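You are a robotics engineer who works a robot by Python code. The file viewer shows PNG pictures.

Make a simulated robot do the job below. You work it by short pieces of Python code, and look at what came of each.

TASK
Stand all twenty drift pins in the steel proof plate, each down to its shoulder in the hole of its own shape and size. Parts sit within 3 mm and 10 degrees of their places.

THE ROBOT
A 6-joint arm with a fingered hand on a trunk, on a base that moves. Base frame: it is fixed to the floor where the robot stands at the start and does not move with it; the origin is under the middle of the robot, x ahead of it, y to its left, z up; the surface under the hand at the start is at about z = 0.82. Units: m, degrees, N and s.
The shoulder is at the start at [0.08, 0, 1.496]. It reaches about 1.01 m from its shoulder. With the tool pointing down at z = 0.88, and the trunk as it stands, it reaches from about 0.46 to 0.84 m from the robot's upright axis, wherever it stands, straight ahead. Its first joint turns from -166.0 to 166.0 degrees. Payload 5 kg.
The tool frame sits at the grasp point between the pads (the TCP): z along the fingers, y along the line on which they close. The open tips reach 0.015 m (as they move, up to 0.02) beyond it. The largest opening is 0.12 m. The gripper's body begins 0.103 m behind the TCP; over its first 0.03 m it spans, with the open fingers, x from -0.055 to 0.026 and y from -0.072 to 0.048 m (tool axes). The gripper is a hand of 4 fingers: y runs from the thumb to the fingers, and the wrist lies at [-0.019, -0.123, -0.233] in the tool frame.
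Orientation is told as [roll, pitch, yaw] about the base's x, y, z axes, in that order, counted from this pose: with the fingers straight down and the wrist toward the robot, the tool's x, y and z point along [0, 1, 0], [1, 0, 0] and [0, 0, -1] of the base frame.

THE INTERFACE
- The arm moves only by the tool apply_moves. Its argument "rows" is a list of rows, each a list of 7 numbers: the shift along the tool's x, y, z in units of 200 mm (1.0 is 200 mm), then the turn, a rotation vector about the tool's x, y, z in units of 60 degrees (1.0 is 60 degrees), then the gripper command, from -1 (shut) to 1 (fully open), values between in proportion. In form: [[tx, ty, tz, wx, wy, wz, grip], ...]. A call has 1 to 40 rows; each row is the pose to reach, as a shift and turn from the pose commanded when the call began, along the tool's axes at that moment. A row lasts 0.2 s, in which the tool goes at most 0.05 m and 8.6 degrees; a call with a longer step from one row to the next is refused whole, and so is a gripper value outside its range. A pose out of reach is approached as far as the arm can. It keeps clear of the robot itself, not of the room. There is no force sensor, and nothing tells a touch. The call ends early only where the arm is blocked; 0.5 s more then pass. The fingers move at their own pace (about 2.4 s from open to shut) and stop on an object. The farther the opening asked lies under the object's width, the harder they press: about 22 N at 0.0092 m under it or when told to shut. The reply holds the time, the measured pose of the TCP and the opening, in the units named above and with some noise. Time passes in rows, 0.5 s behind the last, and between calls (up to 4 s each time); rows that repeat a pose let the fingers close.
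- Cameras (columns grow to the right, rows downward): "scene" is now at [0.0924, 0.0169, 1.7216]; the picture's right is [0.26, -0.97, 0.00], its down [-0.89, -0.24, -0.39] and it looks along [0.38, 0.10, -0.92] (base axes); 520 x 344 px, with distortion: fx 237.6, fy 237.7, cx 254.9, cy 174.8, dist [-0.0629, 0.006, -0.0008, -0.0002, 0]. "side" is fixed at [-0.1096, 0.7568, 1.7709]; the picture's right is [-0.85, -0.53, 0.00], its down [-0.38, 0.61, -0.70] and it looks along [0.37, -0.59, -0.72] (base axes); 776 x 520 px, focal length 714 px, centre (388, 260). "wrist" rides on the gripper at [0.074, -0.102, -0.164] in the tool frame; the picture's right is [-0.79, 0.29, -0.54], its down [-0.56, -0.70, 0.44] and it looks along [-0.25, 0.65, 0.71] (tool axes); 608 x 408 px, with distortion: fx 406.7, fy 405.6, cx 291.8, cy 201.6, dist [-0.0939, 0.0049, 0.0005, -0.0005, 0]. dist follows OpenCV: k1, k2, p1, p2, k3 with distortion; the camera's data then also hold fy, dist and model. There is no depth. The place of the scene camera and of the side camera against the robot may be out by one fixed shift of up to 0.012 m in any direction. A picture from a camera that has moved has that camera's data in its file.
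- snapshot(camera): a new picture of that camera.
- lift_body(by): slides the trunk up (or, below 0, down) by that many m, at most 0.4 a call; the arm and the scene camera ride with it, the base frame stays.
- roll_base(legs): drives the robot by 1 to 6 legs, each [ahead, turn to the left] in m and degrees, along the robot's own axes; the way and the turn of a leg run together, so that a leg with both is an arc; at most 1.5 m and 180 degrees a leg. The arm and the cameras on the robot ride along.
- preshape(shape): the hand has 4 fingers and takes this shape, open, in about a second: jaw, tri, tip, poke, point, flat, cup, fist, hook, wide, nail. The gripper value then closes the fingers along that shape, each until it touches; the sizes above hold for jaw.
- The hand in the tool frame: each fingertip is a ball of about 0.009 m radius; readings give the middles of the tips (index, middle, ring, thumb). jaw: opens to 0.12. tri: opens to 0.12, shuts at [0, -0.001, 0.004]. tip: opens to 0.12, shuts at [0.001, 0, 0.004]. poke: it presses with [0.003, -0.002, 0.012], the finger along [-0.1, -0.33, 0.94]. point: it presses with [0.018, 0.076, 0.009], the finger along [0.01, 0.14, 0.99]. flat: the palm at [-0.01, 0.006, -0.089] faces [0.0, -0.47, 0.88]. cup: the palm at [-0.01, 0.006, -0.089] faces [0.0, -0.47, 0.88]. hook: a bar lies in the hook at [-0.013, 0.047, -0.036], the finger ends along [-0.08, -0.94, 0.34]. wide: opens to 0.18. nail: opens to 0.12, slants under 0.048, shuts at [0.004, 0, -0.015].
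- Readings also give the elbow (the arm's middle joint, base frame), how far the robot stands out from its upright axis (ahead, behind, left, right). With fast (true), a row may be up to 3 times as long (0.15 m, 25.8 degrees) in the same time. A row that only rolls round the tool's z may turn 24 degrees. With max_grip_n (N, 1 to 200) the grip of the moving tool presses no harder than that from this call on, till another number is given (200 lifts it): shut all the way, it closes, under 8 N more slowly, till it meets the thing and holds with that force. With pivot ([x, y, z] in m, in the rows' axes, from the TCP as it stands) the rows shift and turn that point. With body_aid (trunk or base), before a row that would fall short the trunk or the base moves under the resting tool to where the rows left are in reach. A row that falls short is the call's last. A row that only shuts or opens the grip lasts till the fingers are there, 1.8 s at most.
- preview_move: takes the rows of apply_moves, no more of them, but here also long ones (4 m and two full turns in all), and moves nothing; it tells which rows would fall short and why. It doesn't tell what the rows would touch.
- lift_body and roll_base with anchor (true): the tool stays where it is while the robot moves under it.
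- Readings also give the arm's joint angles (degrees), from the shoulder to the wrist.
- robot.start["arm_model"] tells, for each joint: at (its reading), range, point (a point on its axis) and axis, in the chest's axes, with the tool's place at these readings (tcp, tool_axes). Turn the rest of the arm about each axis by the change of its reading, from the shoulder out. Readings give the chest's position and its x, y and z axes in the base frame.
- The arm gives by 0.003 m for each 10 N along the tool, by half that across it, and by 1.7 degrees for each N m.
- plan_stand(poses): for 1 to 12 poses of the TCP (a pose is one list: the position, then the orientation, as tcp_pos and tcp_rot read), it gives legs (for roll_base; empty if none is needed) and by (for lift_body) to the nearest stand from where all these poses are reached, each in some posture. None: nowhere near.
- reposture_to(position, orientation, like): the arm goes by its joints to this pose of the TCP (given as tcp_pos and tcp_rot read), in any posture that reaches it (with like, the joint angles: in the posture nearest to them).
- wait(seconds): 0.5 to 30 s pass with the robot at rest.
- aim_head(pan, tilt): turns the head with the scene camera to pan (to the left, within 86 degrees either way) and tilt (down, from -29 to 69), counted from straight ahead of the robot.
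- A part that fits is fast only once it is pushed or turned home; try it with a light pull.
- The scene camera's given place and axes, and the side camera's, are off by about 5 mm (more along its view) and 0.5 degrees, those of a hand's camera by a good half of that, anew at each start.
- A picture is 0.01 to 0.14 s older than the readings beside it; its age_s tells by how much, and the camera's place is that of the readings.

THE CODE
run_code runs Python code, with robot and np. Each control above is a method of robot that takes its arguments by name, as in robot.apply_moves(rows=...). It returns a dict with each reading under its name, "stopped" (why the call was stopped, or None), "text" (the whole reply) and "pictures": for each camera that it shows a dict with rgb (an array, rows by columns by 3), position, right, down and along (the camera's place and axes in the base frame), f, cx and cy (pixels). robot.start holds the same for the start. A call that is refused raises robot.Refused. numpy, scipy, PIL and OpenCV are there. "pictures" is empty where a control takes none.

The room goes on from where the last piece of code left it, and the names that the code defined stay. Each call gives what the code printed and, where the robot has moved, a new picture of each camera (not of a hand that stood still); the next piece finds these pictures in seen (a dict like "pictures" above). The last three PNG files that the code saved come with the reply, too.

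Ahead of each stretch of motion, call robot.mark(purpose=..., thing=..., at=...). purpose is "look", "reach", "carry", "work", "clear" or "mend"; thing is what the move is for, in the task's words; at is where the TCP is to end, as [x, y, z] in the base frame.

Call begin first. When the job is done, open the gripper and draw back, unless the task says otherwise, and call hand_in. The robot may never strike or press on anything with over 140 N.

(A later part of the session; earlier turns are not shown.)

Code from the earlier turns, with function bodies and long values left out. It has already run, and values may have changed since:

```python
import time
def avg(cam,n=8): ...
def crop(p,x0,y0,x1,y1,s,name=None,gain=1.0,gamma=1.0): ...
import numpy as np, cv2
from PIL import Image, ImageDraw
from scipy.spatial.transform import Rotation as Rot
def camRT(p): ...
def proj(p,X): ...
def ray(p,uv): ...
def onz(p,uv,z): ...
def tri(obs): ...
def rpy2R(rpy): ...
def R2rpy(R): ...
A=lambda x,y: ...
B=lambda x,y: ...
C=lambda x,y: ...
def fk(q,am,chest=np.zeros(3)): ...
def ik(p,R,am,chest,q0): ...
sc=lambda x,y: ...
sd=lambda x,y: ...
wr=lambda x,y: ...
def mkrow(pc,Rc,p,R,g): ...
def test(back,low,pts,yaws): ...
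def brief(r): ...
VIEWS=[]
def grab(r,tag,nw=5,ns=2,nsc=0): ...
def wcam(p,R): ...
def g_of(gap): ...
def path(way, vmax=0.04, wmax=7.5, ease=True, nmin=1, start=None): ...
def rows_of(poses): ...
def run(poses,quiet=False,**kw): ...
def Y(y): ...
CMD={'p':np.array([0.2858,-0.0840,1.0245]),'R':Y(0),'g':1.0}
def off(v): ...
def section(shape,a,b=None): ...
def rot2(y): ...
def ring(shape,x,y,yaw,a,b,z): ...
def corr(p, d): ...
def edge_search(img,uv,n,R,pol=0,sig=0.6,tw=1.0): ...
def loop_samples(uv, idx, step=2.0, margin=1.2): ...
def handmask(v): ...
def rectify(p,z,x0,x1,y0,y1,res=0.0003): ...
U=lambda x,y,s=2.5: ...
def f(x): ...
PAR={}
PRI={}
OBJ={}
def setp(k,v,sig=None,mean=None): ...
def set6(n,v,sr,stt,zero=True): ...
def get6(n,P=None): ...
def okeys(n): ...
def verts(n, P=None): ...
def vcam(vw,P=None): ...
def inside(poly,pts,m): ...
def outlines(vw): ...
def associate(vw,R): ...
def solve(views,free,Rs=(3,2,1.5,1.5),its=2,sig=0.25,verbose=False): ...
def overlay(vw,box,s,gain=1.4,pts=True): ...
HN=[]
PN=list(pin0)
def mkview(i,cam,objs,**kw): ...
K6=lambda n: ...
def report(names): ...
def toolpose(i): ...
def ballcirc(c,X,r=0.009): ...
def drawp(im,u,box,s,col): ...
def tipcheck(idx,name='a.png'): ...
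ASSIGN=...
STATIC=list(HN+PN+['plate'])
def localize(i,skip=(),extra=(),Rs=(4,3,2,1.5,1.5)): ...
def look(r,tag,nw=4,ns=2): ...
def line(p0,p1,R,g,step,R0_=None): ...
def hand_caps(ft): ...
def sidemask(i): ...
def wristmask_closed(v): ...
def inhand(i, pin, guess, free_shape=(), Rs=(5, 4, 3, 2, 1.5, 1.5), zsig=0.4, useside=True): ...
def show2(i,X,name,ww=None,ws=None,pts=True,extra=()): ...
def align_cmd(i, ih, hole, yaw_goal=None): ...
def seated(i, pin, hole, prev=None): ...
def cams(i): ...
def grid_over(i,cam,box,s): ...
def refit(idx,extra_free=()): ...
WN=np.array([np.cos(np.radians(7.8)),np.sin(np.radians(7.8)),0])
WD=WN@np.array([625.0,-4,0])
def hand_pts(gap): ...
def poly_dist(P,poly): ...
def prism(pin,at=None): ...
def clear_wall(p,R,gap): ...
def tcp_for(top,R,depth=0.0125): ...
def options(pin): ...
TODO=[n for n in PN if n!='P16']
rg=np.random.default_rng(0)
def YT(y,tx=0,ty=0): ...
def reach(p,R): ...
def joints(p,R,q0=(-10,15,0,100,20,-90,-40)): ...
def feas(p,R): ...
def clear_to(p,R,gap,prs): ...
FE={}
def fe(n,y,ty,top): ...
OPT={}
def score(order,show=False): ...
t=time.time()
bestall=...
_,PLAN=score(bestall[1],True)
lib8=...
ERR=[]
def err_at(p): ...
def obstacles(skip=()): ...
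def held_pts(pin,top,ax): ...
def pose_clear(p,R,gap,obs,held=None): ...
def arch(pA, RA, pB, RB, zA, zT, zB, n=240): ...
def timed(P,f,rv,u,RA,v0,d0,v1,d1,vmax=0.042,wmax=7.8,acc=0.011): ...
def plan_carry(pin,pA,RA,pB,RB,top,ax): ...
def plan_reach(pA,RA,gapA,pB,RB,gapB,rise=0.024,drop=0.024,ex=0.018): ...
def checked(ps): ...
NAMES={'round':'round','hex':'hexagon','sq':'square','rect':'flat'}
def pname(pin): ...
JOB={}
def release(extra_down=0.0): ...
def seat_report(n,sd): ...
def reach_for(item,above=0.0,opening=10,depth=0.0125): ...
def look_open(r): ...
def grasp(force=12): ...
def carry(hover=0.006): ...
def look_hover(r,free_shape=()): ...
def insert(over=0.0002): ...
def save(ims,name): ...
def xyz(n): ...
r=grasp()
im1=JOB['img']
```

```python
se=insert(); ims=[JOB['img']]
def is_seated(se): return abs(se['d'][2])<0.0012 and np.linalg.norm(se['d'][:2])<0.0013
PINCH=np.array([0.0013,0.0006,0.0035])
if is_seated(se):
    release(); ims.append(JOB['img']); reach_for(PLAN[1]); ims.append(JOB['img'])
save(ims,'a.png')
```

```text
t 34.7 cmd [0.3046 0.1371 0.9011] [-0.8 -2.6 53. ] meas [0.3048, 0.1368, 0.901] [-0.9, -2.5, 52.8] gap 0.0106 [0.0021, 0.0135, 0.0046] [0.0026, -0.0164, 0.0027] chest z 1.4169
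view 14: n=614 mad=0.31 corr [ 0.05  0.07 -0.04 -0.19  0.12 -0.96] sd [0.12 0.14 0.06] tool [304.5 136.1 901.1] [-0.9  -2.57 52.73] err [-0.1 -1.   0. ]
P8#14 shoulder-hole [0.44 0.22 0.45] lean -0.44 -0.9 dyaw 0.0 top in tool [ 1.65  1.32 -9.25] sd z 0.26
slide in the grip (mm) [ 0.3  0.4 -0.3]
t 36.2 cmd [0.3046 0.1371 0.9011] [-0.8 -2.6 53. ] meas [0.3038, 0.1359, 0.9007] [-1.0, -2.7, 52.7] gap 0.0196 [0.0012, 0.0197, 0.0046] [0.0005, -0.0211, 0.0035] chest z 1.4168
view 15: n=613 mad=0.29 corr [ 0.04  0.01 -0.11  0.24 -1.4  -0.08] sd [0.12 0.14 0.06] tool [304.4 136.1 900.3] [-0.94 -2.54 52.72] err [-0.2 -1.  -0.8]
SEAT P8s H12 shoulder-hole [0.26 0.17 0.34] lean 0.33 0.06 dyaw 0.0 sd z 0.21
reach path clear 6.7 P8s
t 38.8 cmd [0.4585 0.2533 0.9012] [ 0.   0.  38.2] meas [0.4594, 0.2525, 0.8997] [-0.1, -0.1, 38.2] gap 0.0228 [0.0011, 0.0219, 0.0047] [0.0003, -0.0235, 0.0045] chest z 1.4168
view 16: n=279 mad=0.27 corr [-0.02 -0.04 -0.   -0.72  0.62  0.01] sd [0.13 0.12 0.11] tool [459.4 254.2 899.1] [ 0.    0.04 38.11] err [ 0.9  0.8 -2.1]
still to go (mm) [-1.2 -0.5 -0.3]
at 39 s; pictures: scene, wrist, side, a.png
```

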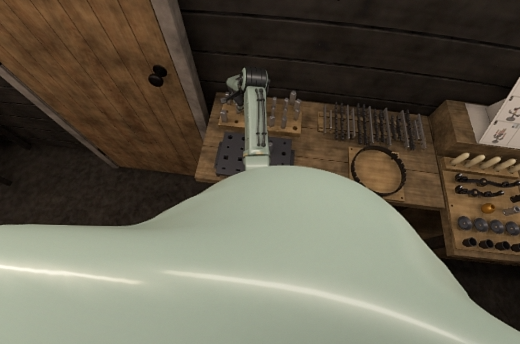

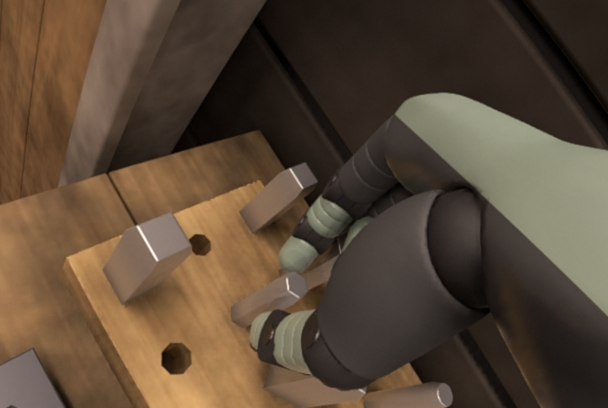

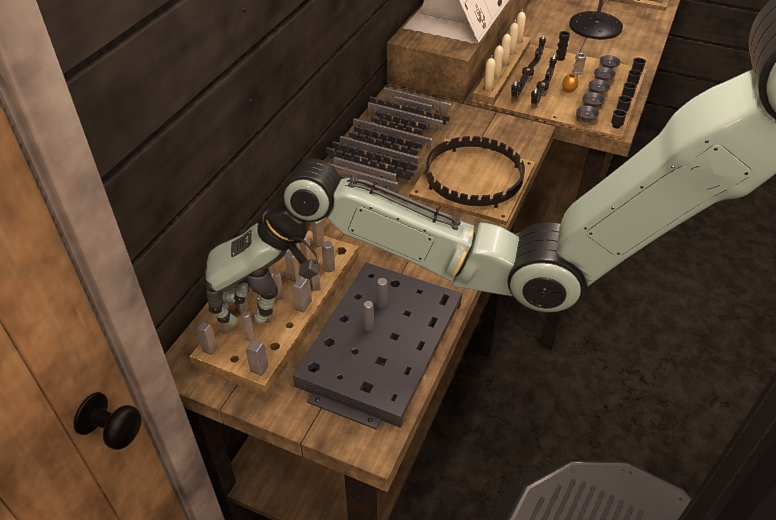

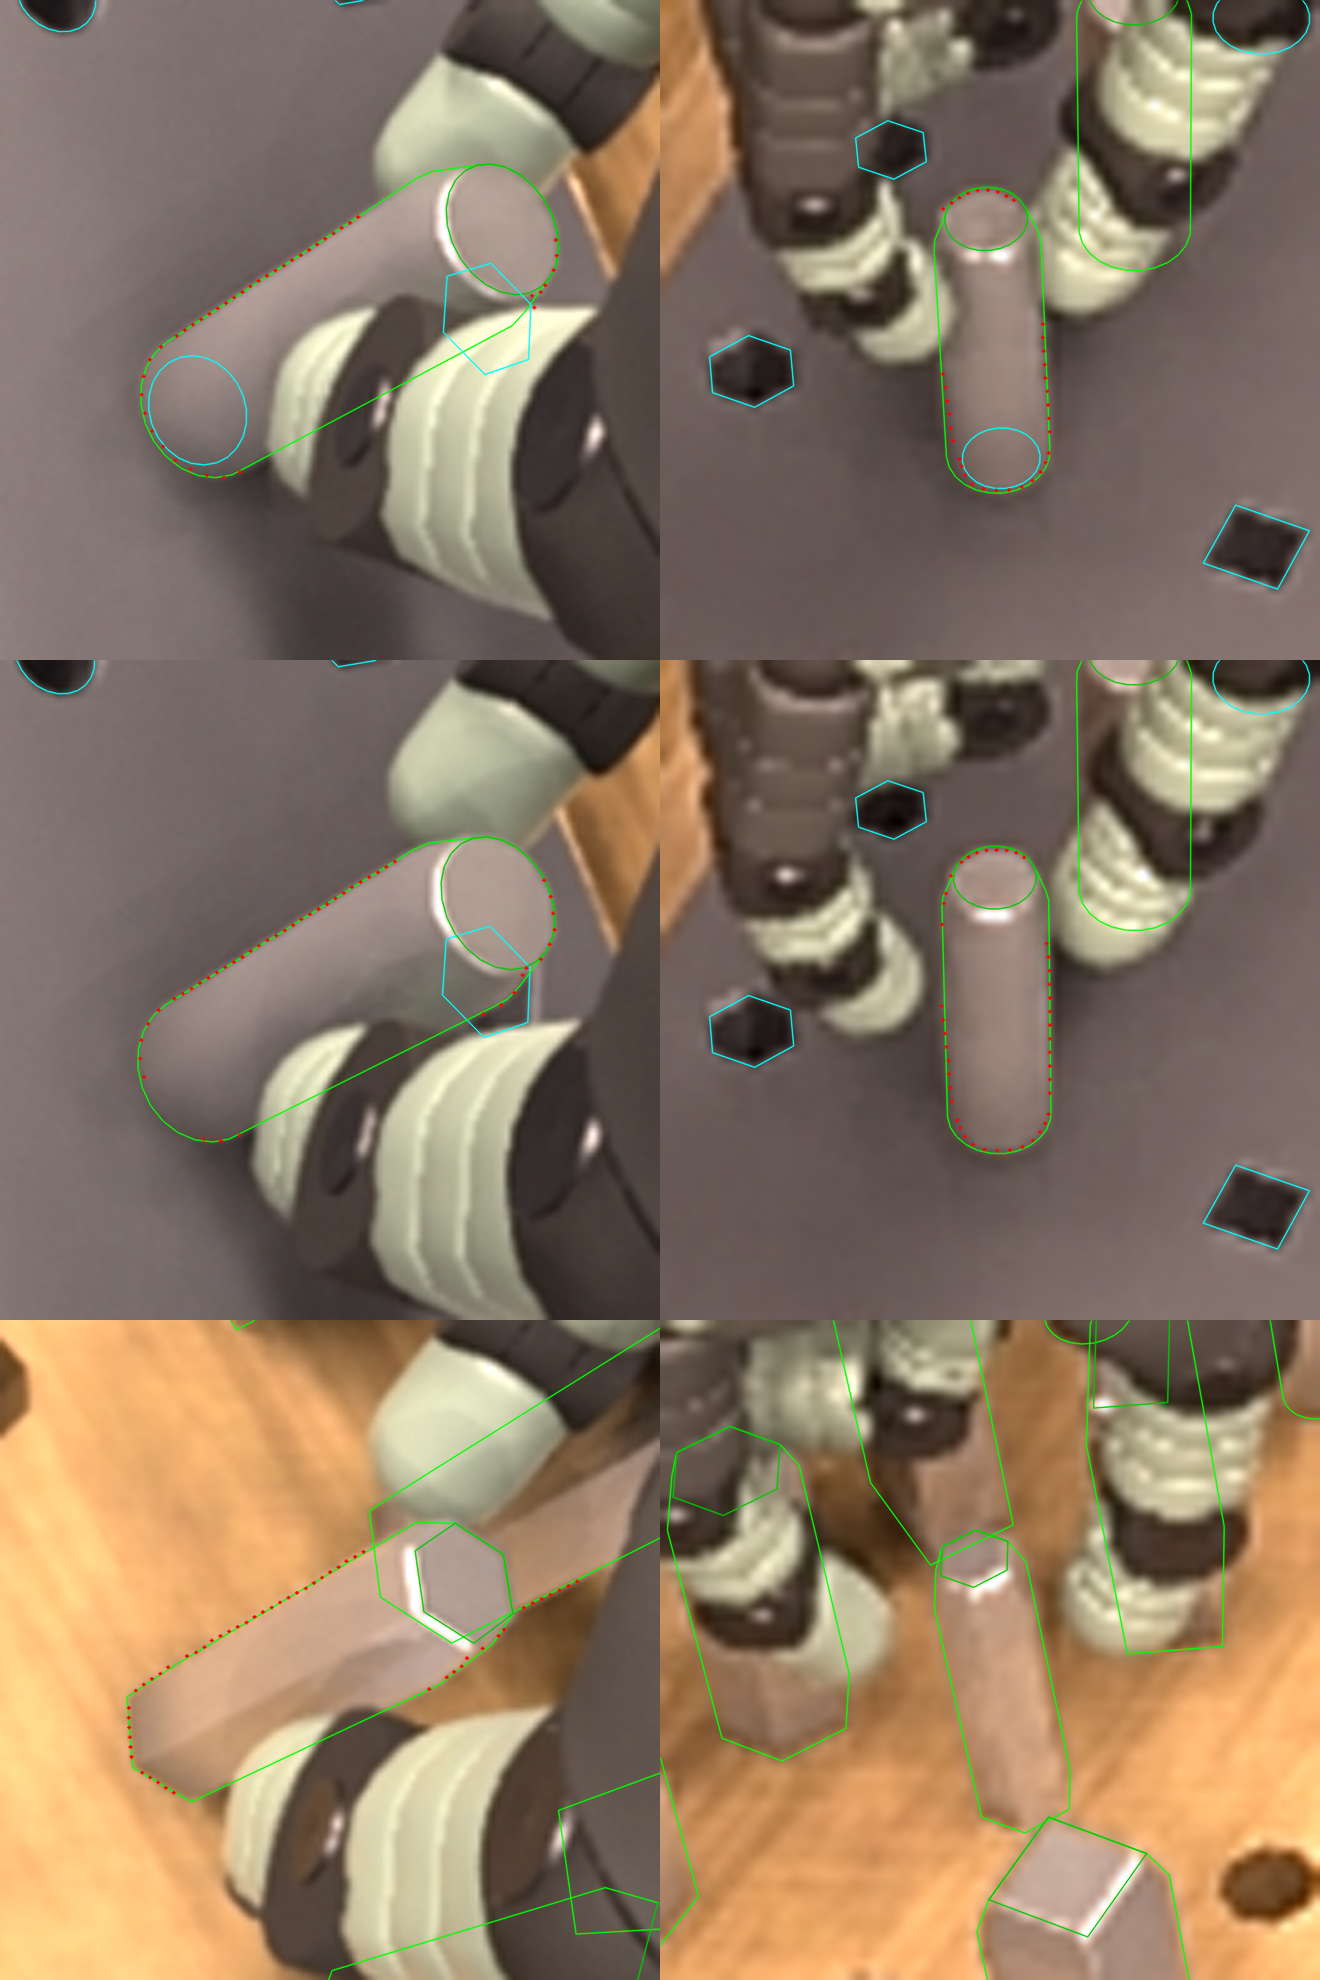

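```python
lib9=r'''
def okeys(n):
    o=OBJ[n]; k=[(n,'x'),(n,'y'),(n,'yaw')]; sz=o.get('size',n)
    k+= [(sz,'a')]+([(sz,'b')] if o['shape']=='rect' else [])
    if o['kind']=='loop': return k+[o['z']]
    k+=[(n,'z'),(n,'tx'),(n,'ty'),'L','th',(sz,'tca')]+([(sz,'tcb')] if o['shape']=='rect' else [])
    if o.get('shank'): k+=['Ls','sl',(sz,'sha'),(sz,'sca')]+([(sz,'shb'),(sz,'scb')] if o['shape']=='rect' else [])
    return k
def verts(n,P=None):
    P=P or PAR; o=OBJ[n]; sz=o.get('size',n); a=P[(sz,'a')]; b=P.get((sz,'b'),a); s=o['shape']
    if o['kind']=='loop': return ring(s,P[(n,'x')],P[(n,'y')],P[(n,'yaw')],a,b,P[o['z']])*1e-3
    two=lambda k:2*np.array([P[(sz,k+'a')],P.get((sz,k+'b'),P[(sz,k+'a')])]); Z=np.zeros(2)
    L=P['L']; rs=[(two('tc'),0),(Z,-P['th']),(Z,-L)]
    if o.get('shank'): rs+=[(two('sh'),-L),(two('sh'),-L-P['Ls']+P['sl']),(two('sh')+two('sc'),-L-P['Ls'])]
    V=np.vstack([ring(s,0,0,P[(n,'yaw')],max(a-d[0],.5),max(b-d[1],.5),z) for d,z in rs])
    return (V@Rot.from_rotvec([P[(n,'ty')],-P[(n,'tx')],0],degrees=True).as_matrix().T+[P[(n,'x')],P[(n,'y')],P[(n,'z')]])*1e-3
'''
open('lib9.py','w').write(lib9); exec(lib9)
for n in PN:
    for ab in ('a','b') if OBJ[n]['shape']=='rect' else ('a',):
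        w=PAR[(n,ab)]; hw=PAR[(ASSIGN[n],ab)]; setp((n,'tc'+ab),0.1*w,0.8); sw=hw-1.1
        setp((n,'sh'+ab),(w-sw)/2,0.4); setp((n,'sc'+ab),sw*0.24,0.7)
vws=[]
for i_ in (0,1,2,3,4,5,11,16):
    v=VIEWS[i_]; vws.append(mkview(i_,'wrist',v.get('static',HN+PN+['plate'])))
vws.append(mkview(0,'side',HN+PN+['plate']))
allk=list(dict.fromkeys(sum([okeys(n) for n in PN],[])))
sd_,_=solve(vws,allk+sum([K6(f'v{i_}') for i_ in (0,1,2,3,4,5,11,16)],[]),Rs=(1.5,1.5,1.5),verbose=True)
report(PN); print({k:round(PAR[k],2) for k in('L','th')})
for n in PN: print(n,round(PAR[(n,'tca')]/PAR[(n,'a')],3),round(sd_[(n,'tca')]/PAR[(n,'a')],3),end=' | ')
```

```text
1.5 5174 mad 0.16629705102593917 0.1396409263743896
1.5 5165 mad 0.1634845473968034 0.0937188821909635
1.5 5168 mad 0.16288303538975607 0.022371663856197432
P1 sq x=497.01 y=308.96 yaw=7.56 a=17.31 z=907.25 tx=0.05 ty=-0.00 tca=1.60 sd yaw 0.5
P2 hex x=503.53 y=261.32 yaw=38.81 a=20.44 z=907.27 tx=-0.00 ty=0.04 tca=1.94 sd yaw 0.8
P3 rect x=509.95 y=213.59 yaw=67.10 a=15.22 b=22.90 z=907.25 tx=0.01 ty=0.08 tca=1.47 tcb=1.97 sd yaw 0.7
P4 round x=516.60 y=165.98 yaw=-0.00 a=15.22 z=907.48 tx=-0.01 ty=0.03 tca=1.64 sd yaw 0.0
P5 hex x=522.94 y=118.24 yaw=37.50 a=16.28 z=907.41 tx=0.03 ty=0.02 tca=1.56 sd yaw 1.1
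P6 hex x=529.45 y=70.56 yaw=38.26 a=18.32 z=907.48 tx=0.03 ty=0.06 tca=2.04 sd yaw 0.8
P7 sq x=535.85 y=22.93 yaw=-22.45 a=19.32 z=907.81 tx=0.01 ty=-0.07 tca=2.10 sd yaw 0.5
P20 hex x=575.13 y=50.13 yaw=-5.27 a=22.40 z=904.96 tx=0.08 ty=-0.04 tca=2.36 sd yaw 1.0
P8 round x=451.39 y=302.71 yaw=0.00 a=17.06 z=907.17 tx=-0.00 ty=0.03 tca=1.63 sd yaw 0.0
P9 hex x=457.89 y=255.03 yaw=38.27 a=14.25 z=907.18 tx=0.03 ty=-0.01 tca=1.34 sd yaw 0.6
P10 rect x=464.34 y=207.38 yaw=37.98 a=15.99 b=26.31 z=907.14 tx=-0.02 ty=0.02 tca=1.54 tcb=2.42 sd yaw 0.5
P11 round x=470.77 y=159.61 yaw=-0.00 a=12.82 z=907.30 tx=-0.01 ty=0.01 tca=1.19 sd yaw 0.0
P12 rect x=477.31 y=111.91 yaw=97.63 a=12.22 b=17.26 z=907.22 tx=0.01 ty=-0.04 tca=1.13 tcb=1.67 sd yaw 0.7
P13 sq x=483.60 y=64.41 yaw=8.91 a=13.02 z=907.24 tx=-0.01 ty=0.06 tca=1.18 sd yaw 1.2
P14 sq x=490.41 y=16.58 yaw=-21.80 a=15.35 z=907.26 tx=-0.03 ty=0.01 tca=1.42 sd yaw 0.6
P15 sq x=405.69 y=296.46 yaw=7.67 a=21.16 z=907.11 tx=-0.03 ty=0.05 tca=1.92 sd yaw 0.2
P16 round x=412.07 y=248.71 yaw=0.00 a=19.03 z=907.43 tx=-0.03 ty=0.10 tca=1.92 sd yaw 0.0
P17 rect x=425.24 y=153.40 yaw=7.79 a=17.02 b=29.23 z=907.27 tx=-0.02 ty=0.01 tca=1.72 tcb=2.97 sd yaw 0.3
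P18 rect x=431.74 y=105.68 yaw=37.90 a=13.24 b=20.38 z=907.17 tx=-0.04 ty=0.03 tca=1.19 tcb=2.07 sd yaw 0.7
P19 round x=438.08 y=58.00 yaw=-0.00 a=20.91 z=907.59 tx=-0.02 ty=0.06 tca=2.18 sd yaw 0.0
{'L': np.float64(59.31), 'th': np.float64(6.89)}
P1 0.093 0.007 | P2 0.095 0.011 | P3 0.097 0.025 | P4 0.108 0.016 | P5 0.096 0.015 | P6 0.112 0.009 | P7 0.109 0.009 | P20 0.105 0.012 | P8 0.096 0.01 | P9 0.094 0.016 | P10 0.096 0.024 | P11 0.093 0.017 | P12 0.093 0.016 | P13 0.091 0.046 | P14 0.093 0.01 | P15 0.091 0.003 | P16 0.101 0.008 | P17 0.101 0.018 | P18 0.09 0.024 | P19 0.104 0.012 |
at 39 s; pictures: none, as the robot has not moved
```

```python
for n in PN:
    for ab in ('a','b') if OBJ[n]['shape']=='rect' else ('a',): PAR[(n,'tc'+ab)]=0.099*PAR[(n,ab)]
sd_,_=solve(vws,[k for k in allk if not(isinstance(k,tuple) and k[1] in('tca','tcb'))],Rs=(1.5,1.5))
print({k:round(PAR[k],2) for k in('L','th')},[round(PAR[(n,'z')],1) for n in PN])
PAR['zs']=910.0-PAR['L']; PAR['Ls']=86.9-PAR['L']
p,R=toolpose(16); JOB['d']=tcp_for(xyz('P9'),R,JOB['depth'])-p; print(JOB['d'])
r=grasp(9); im1=JOB['img']
assert abs(r['finger_gap']*1e3-(JOB['w']-3))<3.5
carry(); save([im1,JOB['img']],'a.png')
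```

```text
{'L': np.float64(59.38), 'th': np.float64(7.01)} [np.float64(907.4), np.float64(907.4), np.float64(907.4), np.float64(907.4), np.float64(907.5), np.float64(907.4), np.float64(907.6), np.float64(904.9), np.float64(907.2), np.float64(907.3), np.float64(907.2), np.float64(907.4), np.float64(907.3), np.float64(907.3), np.float64(907.4), np.float64(907.3), np.float64(907.4), np.float64(907.3), np.float64(907.2), np.float64(907.6)]
[-0.0012 -0.0005 -0.0007]
t 40.3 cmd [0.4573 0.2529 0.9012] [ 0.   0.  38.2] meas [0.4568, 0.2549, 0.8985] [-0.1, -0.1, 38.2] gap 0.0067 [0.0028, 0.0122, 0.0052] [-0.0006, -0.0147, 0.0044] chest z 1.4168
view 17: n=238 mad=0.11 corr [-0.02  0.02  0.02  0.78 -1.42  0.67] sd [0.12 0.12 0.12] tool [457.7 253.5 898.5] [ 0.04 -0.09 38.07] err [ 0.4  0.6 -2.7]
GRIP gap 0.0067 top in tool [ 1.1 -0.5 -8.8] moved [-1.2 -1.  -0. ] lean 0.6 0.6 turned 2.0
Traceback (most recent call last):
  File "code36", line 9, in <module>
    assert abs(r['finger_gap']*1e3-(JOB['w']-3))<3.5
           ^^^^^^^^^^^^^^^^^^^^^^^^^^^^^^^^^^^^^^^^^
AssertionError
at 40 s; pictures: scene, wrist, side
```

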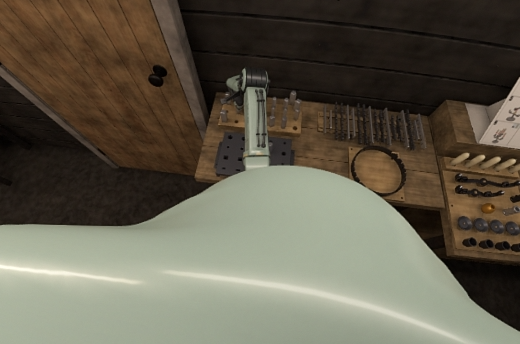

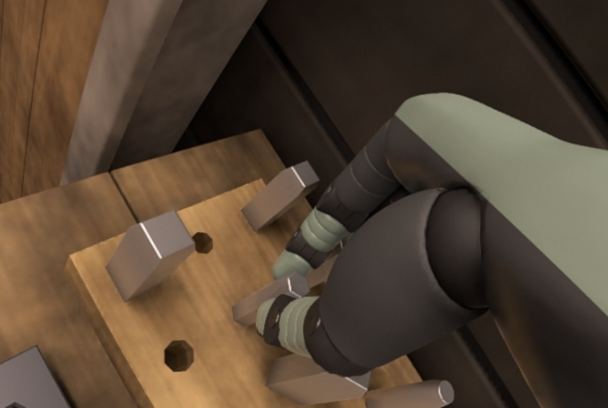

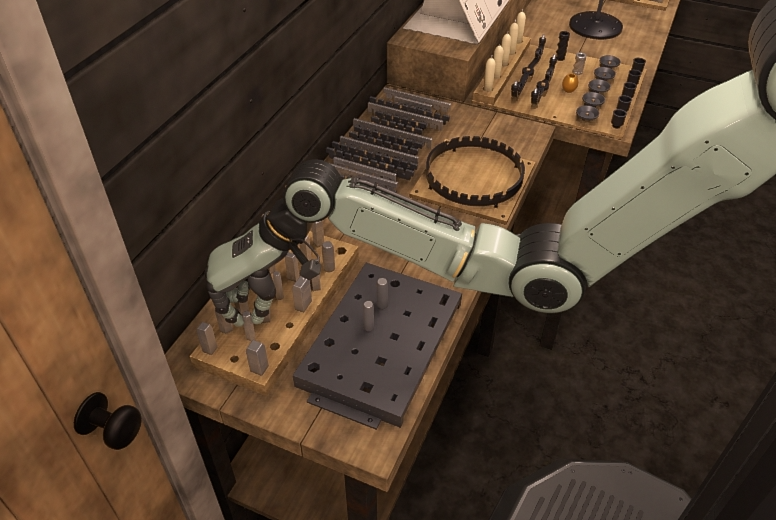

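```python
c=cams(17); a=crop(c[0],220,230,340,360,7,None,1.5); u=proj(c[1],xyz('P9')).astype(int); b=crop(c[1],u[0]-30,u[1]-30,u[0]+30,u[1]+35,14,None,1.5)
Image.fromarray(np.hstack([a,b])).save('b.png'); save([im1],'a.png')
```

```text
at 40 s; pictures: b.png, a.png
```

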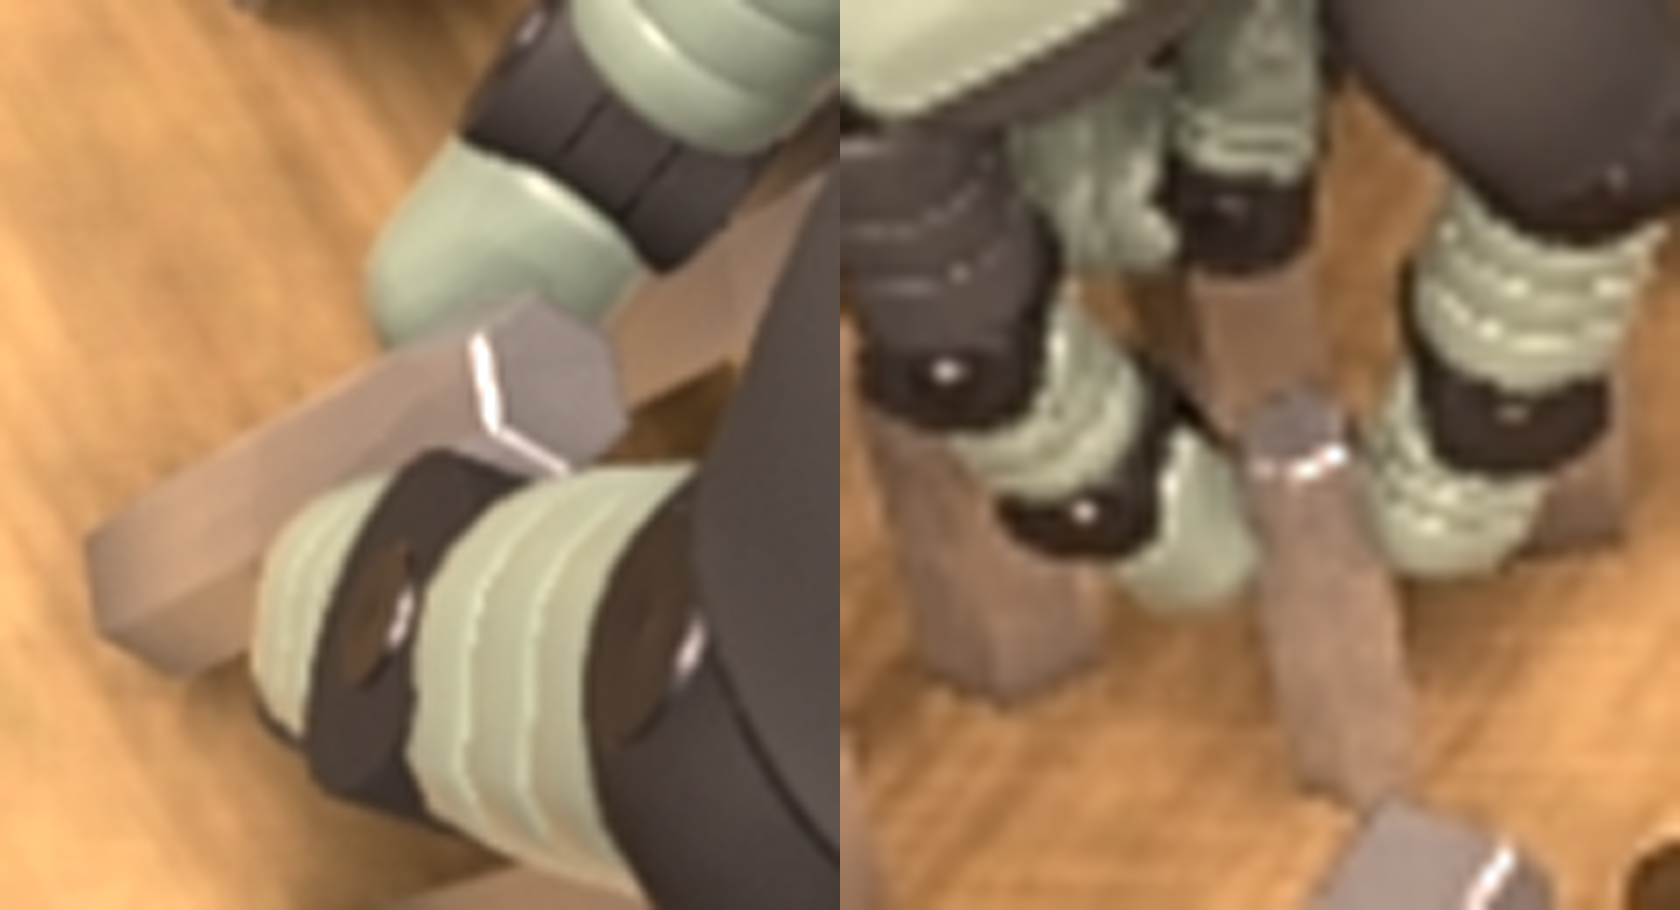

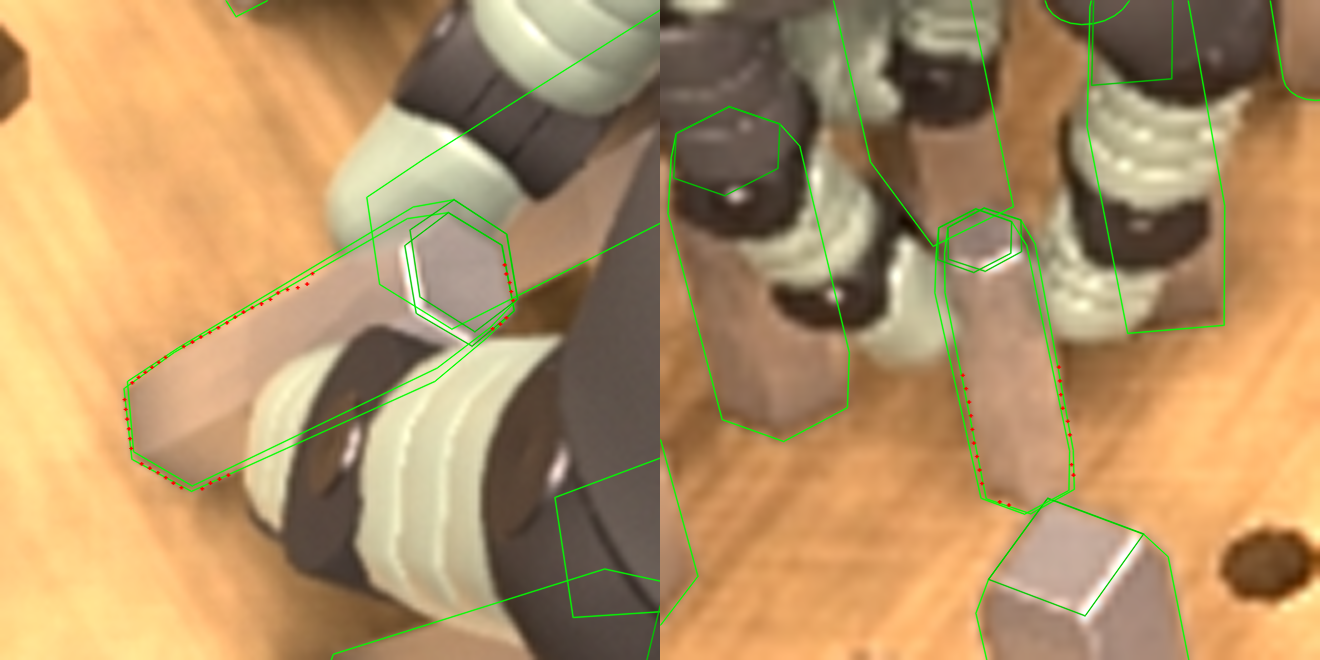

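```python
PINCH=np.array([0.0012,-0.0001,0.0035])
def held_ok(r):
    ft=np.array(r['fingertips']); d=np.linalg.norm((ft[0]-ft[3])[:2])*1e3-JOB['w']; print('tips minus width',round(d,1)); return 10.5<d<17
assert held_ok(r)
carry(); 
ih=inhand(JOB['i'],'P9',dict(top=JOB['ih']['top'],yaw=JOB['ih']['yaw'],lean=JOB['ih']['lean']),free_shape=[('P9','sha'),('P9','sca')],Rs=(2,1.5,1.5),zsig=0.5)
print(PAR[('P9','sha')],PAR[('P9','sca')],PRI[('P9','sha')],PRI[('P9','sca')])
save([JOB['img'],show2(JOB['i'],xyz('H00')+[0,0,0.035],None,*ih['views'])],'a.png')
```

```text
tips minus width 12.9
carry path [0.036 0.04  0.998] clear 11.8 P10
t 43.5 cmd [0.3631 0.0351 0.936 ] [ 0.   0.  37.8] meas [0.3642, 0.0336, 0.9348] [-0.2, 0.4, 37.7] gap 0.0064 [0.0018, 0.0117, 0.0065] [0.0002, -0.0148, 0.0041] chest z 1.4168
view 18: n=919 mad=0.20 corr [-0.02  0.01 -0.08 -0.61 -0.45 -0.46] sd [0.11 0.11 0.08] tool [364.1  34.6 934.2] [-0.17  0.26 37.63] err [ 1.  -0.5 -1.9]
P9@18 top [ 0.89  0.39 -8.56] tip [ 1.02 -2.19 78.3 ] lean [ 0.08 -1.7 ] yaw 3.6 world lean -1.5 -1.26 n,mad [[53.0, 0.27], [30.0, 0.19]] sd [0.24 0.15 0.27 1.1  0.2  0.14]
HOVER tip-hole [-1.45 -1.97  5.24] turn -3.4 shift [ -0.6   0.2 -32.7]
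P9@18 top [ 0.9   0.38 -8.55] tip [ 0.9  -2.06 78.32] lean [-0.   -1.61] yaw 3.8 world lean -1.37 -1.28 n,mad [[52.0, 0.15], [30.0, 0.19]] sd [0.26 0.15 0.29 1.09 0.26 0.14]
2.5807037645278306 2.2449812205232145 (2.8252059271386454, 0.4) (2.055839678473671, 0.7)
at 43 s; pictures: scene, wrist, side, a.png
```

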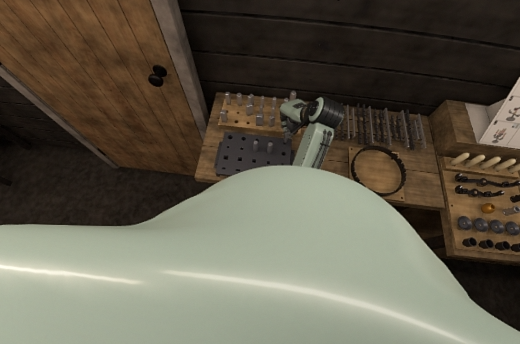

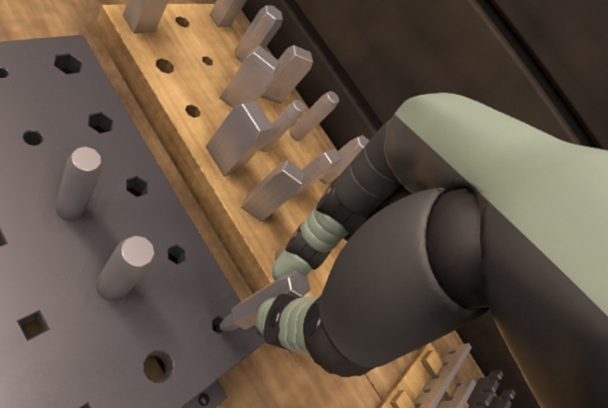

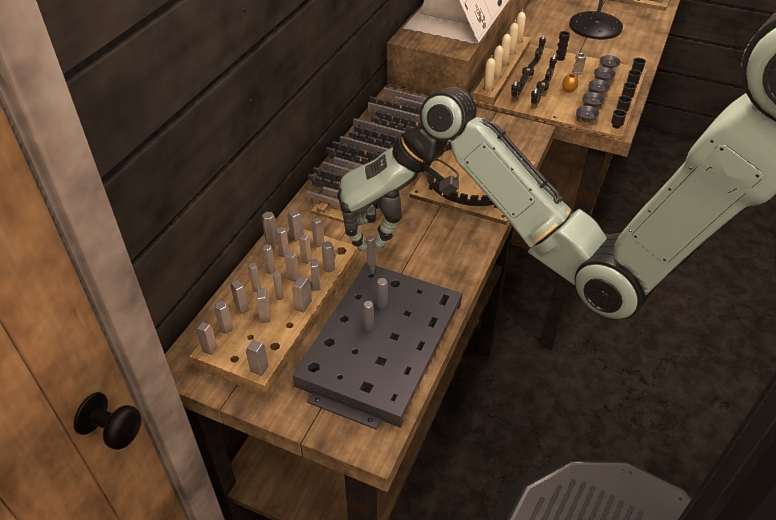

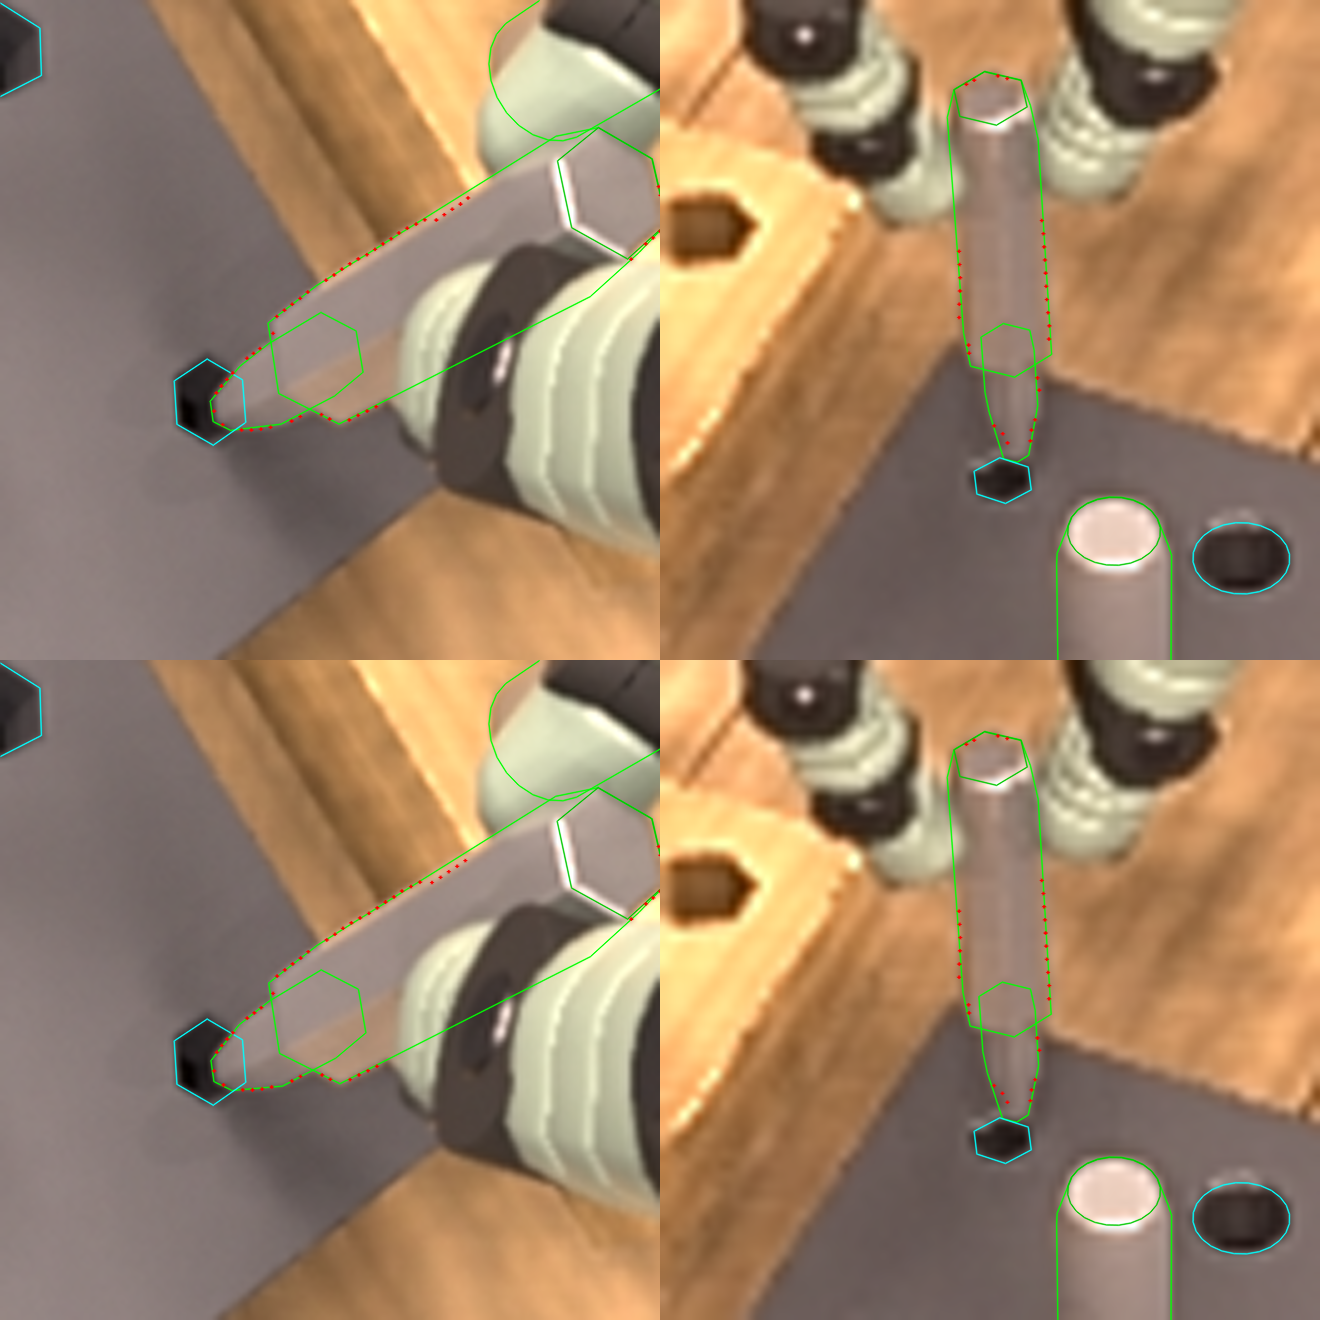

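```python
for n in PN:
    for ab in ('a','b') if OBJ[n]['shape']=='rect' else ('a',):
        w=PAR[(n,ab)]; sw=w-5.1 if OBJ[n]['shape']!='rect' else PAR[(ASSIGN[n],ab)]-0.8
        setp((n,'sh'+ab),(w-sw)/2,0.3); setp((n,'sc'+ab),sw*0.25,0.4)
JOB['ih']=ih
def finish(nxt,**kw):
    se=insert(); ims=[JOB['img']]
    if is_seated(se):
        release(); ims.append(JOB['img'])
        if nxt is not None: reach_for(nxt,**kw); ims.append(JOB['img'])
    else: print('NOT SEATED')
    save(ims,'a.png')
finish(PLAN[2])
```

```text
t 45.3 cmd [0.3624 0.0353 0.9031] [ 0.2 -1.9 34.2] meas [0.3638, 0.0348, 0.9019] [0.1, -1.7, 34.2] gap 0.0056 [0.0018, 0.0117, 0.0065] [0.0009, -0.0154, 0.0043] chest z 1.4168
view 19: n=895 mad=0.22 corr [-0.03 -0.    0.01  0.67 -0.48 -0.27] sd [0.09 0.09 0.06] tool [363.5  34.4 901.5] [ 0.11 -1.69 34.06] err [ 1.  -0.9 -1.6]
P9#19 shoulder-hole [0.17 0.11 0.93] lean 1.47 0.13 dyaw -3.1 top in tool [ 2.   -0.47 -9.4 ] sd z 0.32
slide in the grip (mm) [ 1.1 -0.9 -0.9]
t 46.8 cmd [0.3624 0.0353 0.9031] [ 0.2 -1.9 34.2] meas [0.3638, 0.0348, 0.9019] [0.0, -1.7, 34.2] gap 0.0205 [0.0022, 0.0194, 0.0055] [0.001, -0.0199, 0.0035] chest z 1.4168
view 20: n=885 mad=0.23 corr [-0.02  0.    0.01  0.71 -0.56 -0.33] sd [0.09 0.09 0.06] tool [363.5  34.4 901.5] [ 0.07 -1.73 34.06] err [ 1.1 -0.9 -1.6]
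SEAT P9s H00 shoulder-hole [ 0.24  0.08 -0.05] lean 0.53 -0.03 dyaw -3.1 sd z 0.26
reach path clear 9.7 P6
t 49.5 cmd [0.5297 0.0698 0.9003] [ 0.   0.  37.9] meas [0.531, 0.0691, 0.8996] [-0.2, 0.1, 38.0] gap 0.0276 [0.0014, 0.0226, 0.0052] [-0.0004, -0.0241, 0.0037] chest z 1.4168
view 21: n=1068 mad=0.30 corr [-0.05  0.04 -0.04 -0.59  0.41  1.  ] sd [0.07 0.07 0.05] tool [530.8  69.8 899. ] [-0.13 -0.01 37.83] err [ 1.  -0.  -1.3]
still to go (mm) [-0.6 -0.1 -0.6]
at 50 s; pictures: scene, wrist, side, a.png
```

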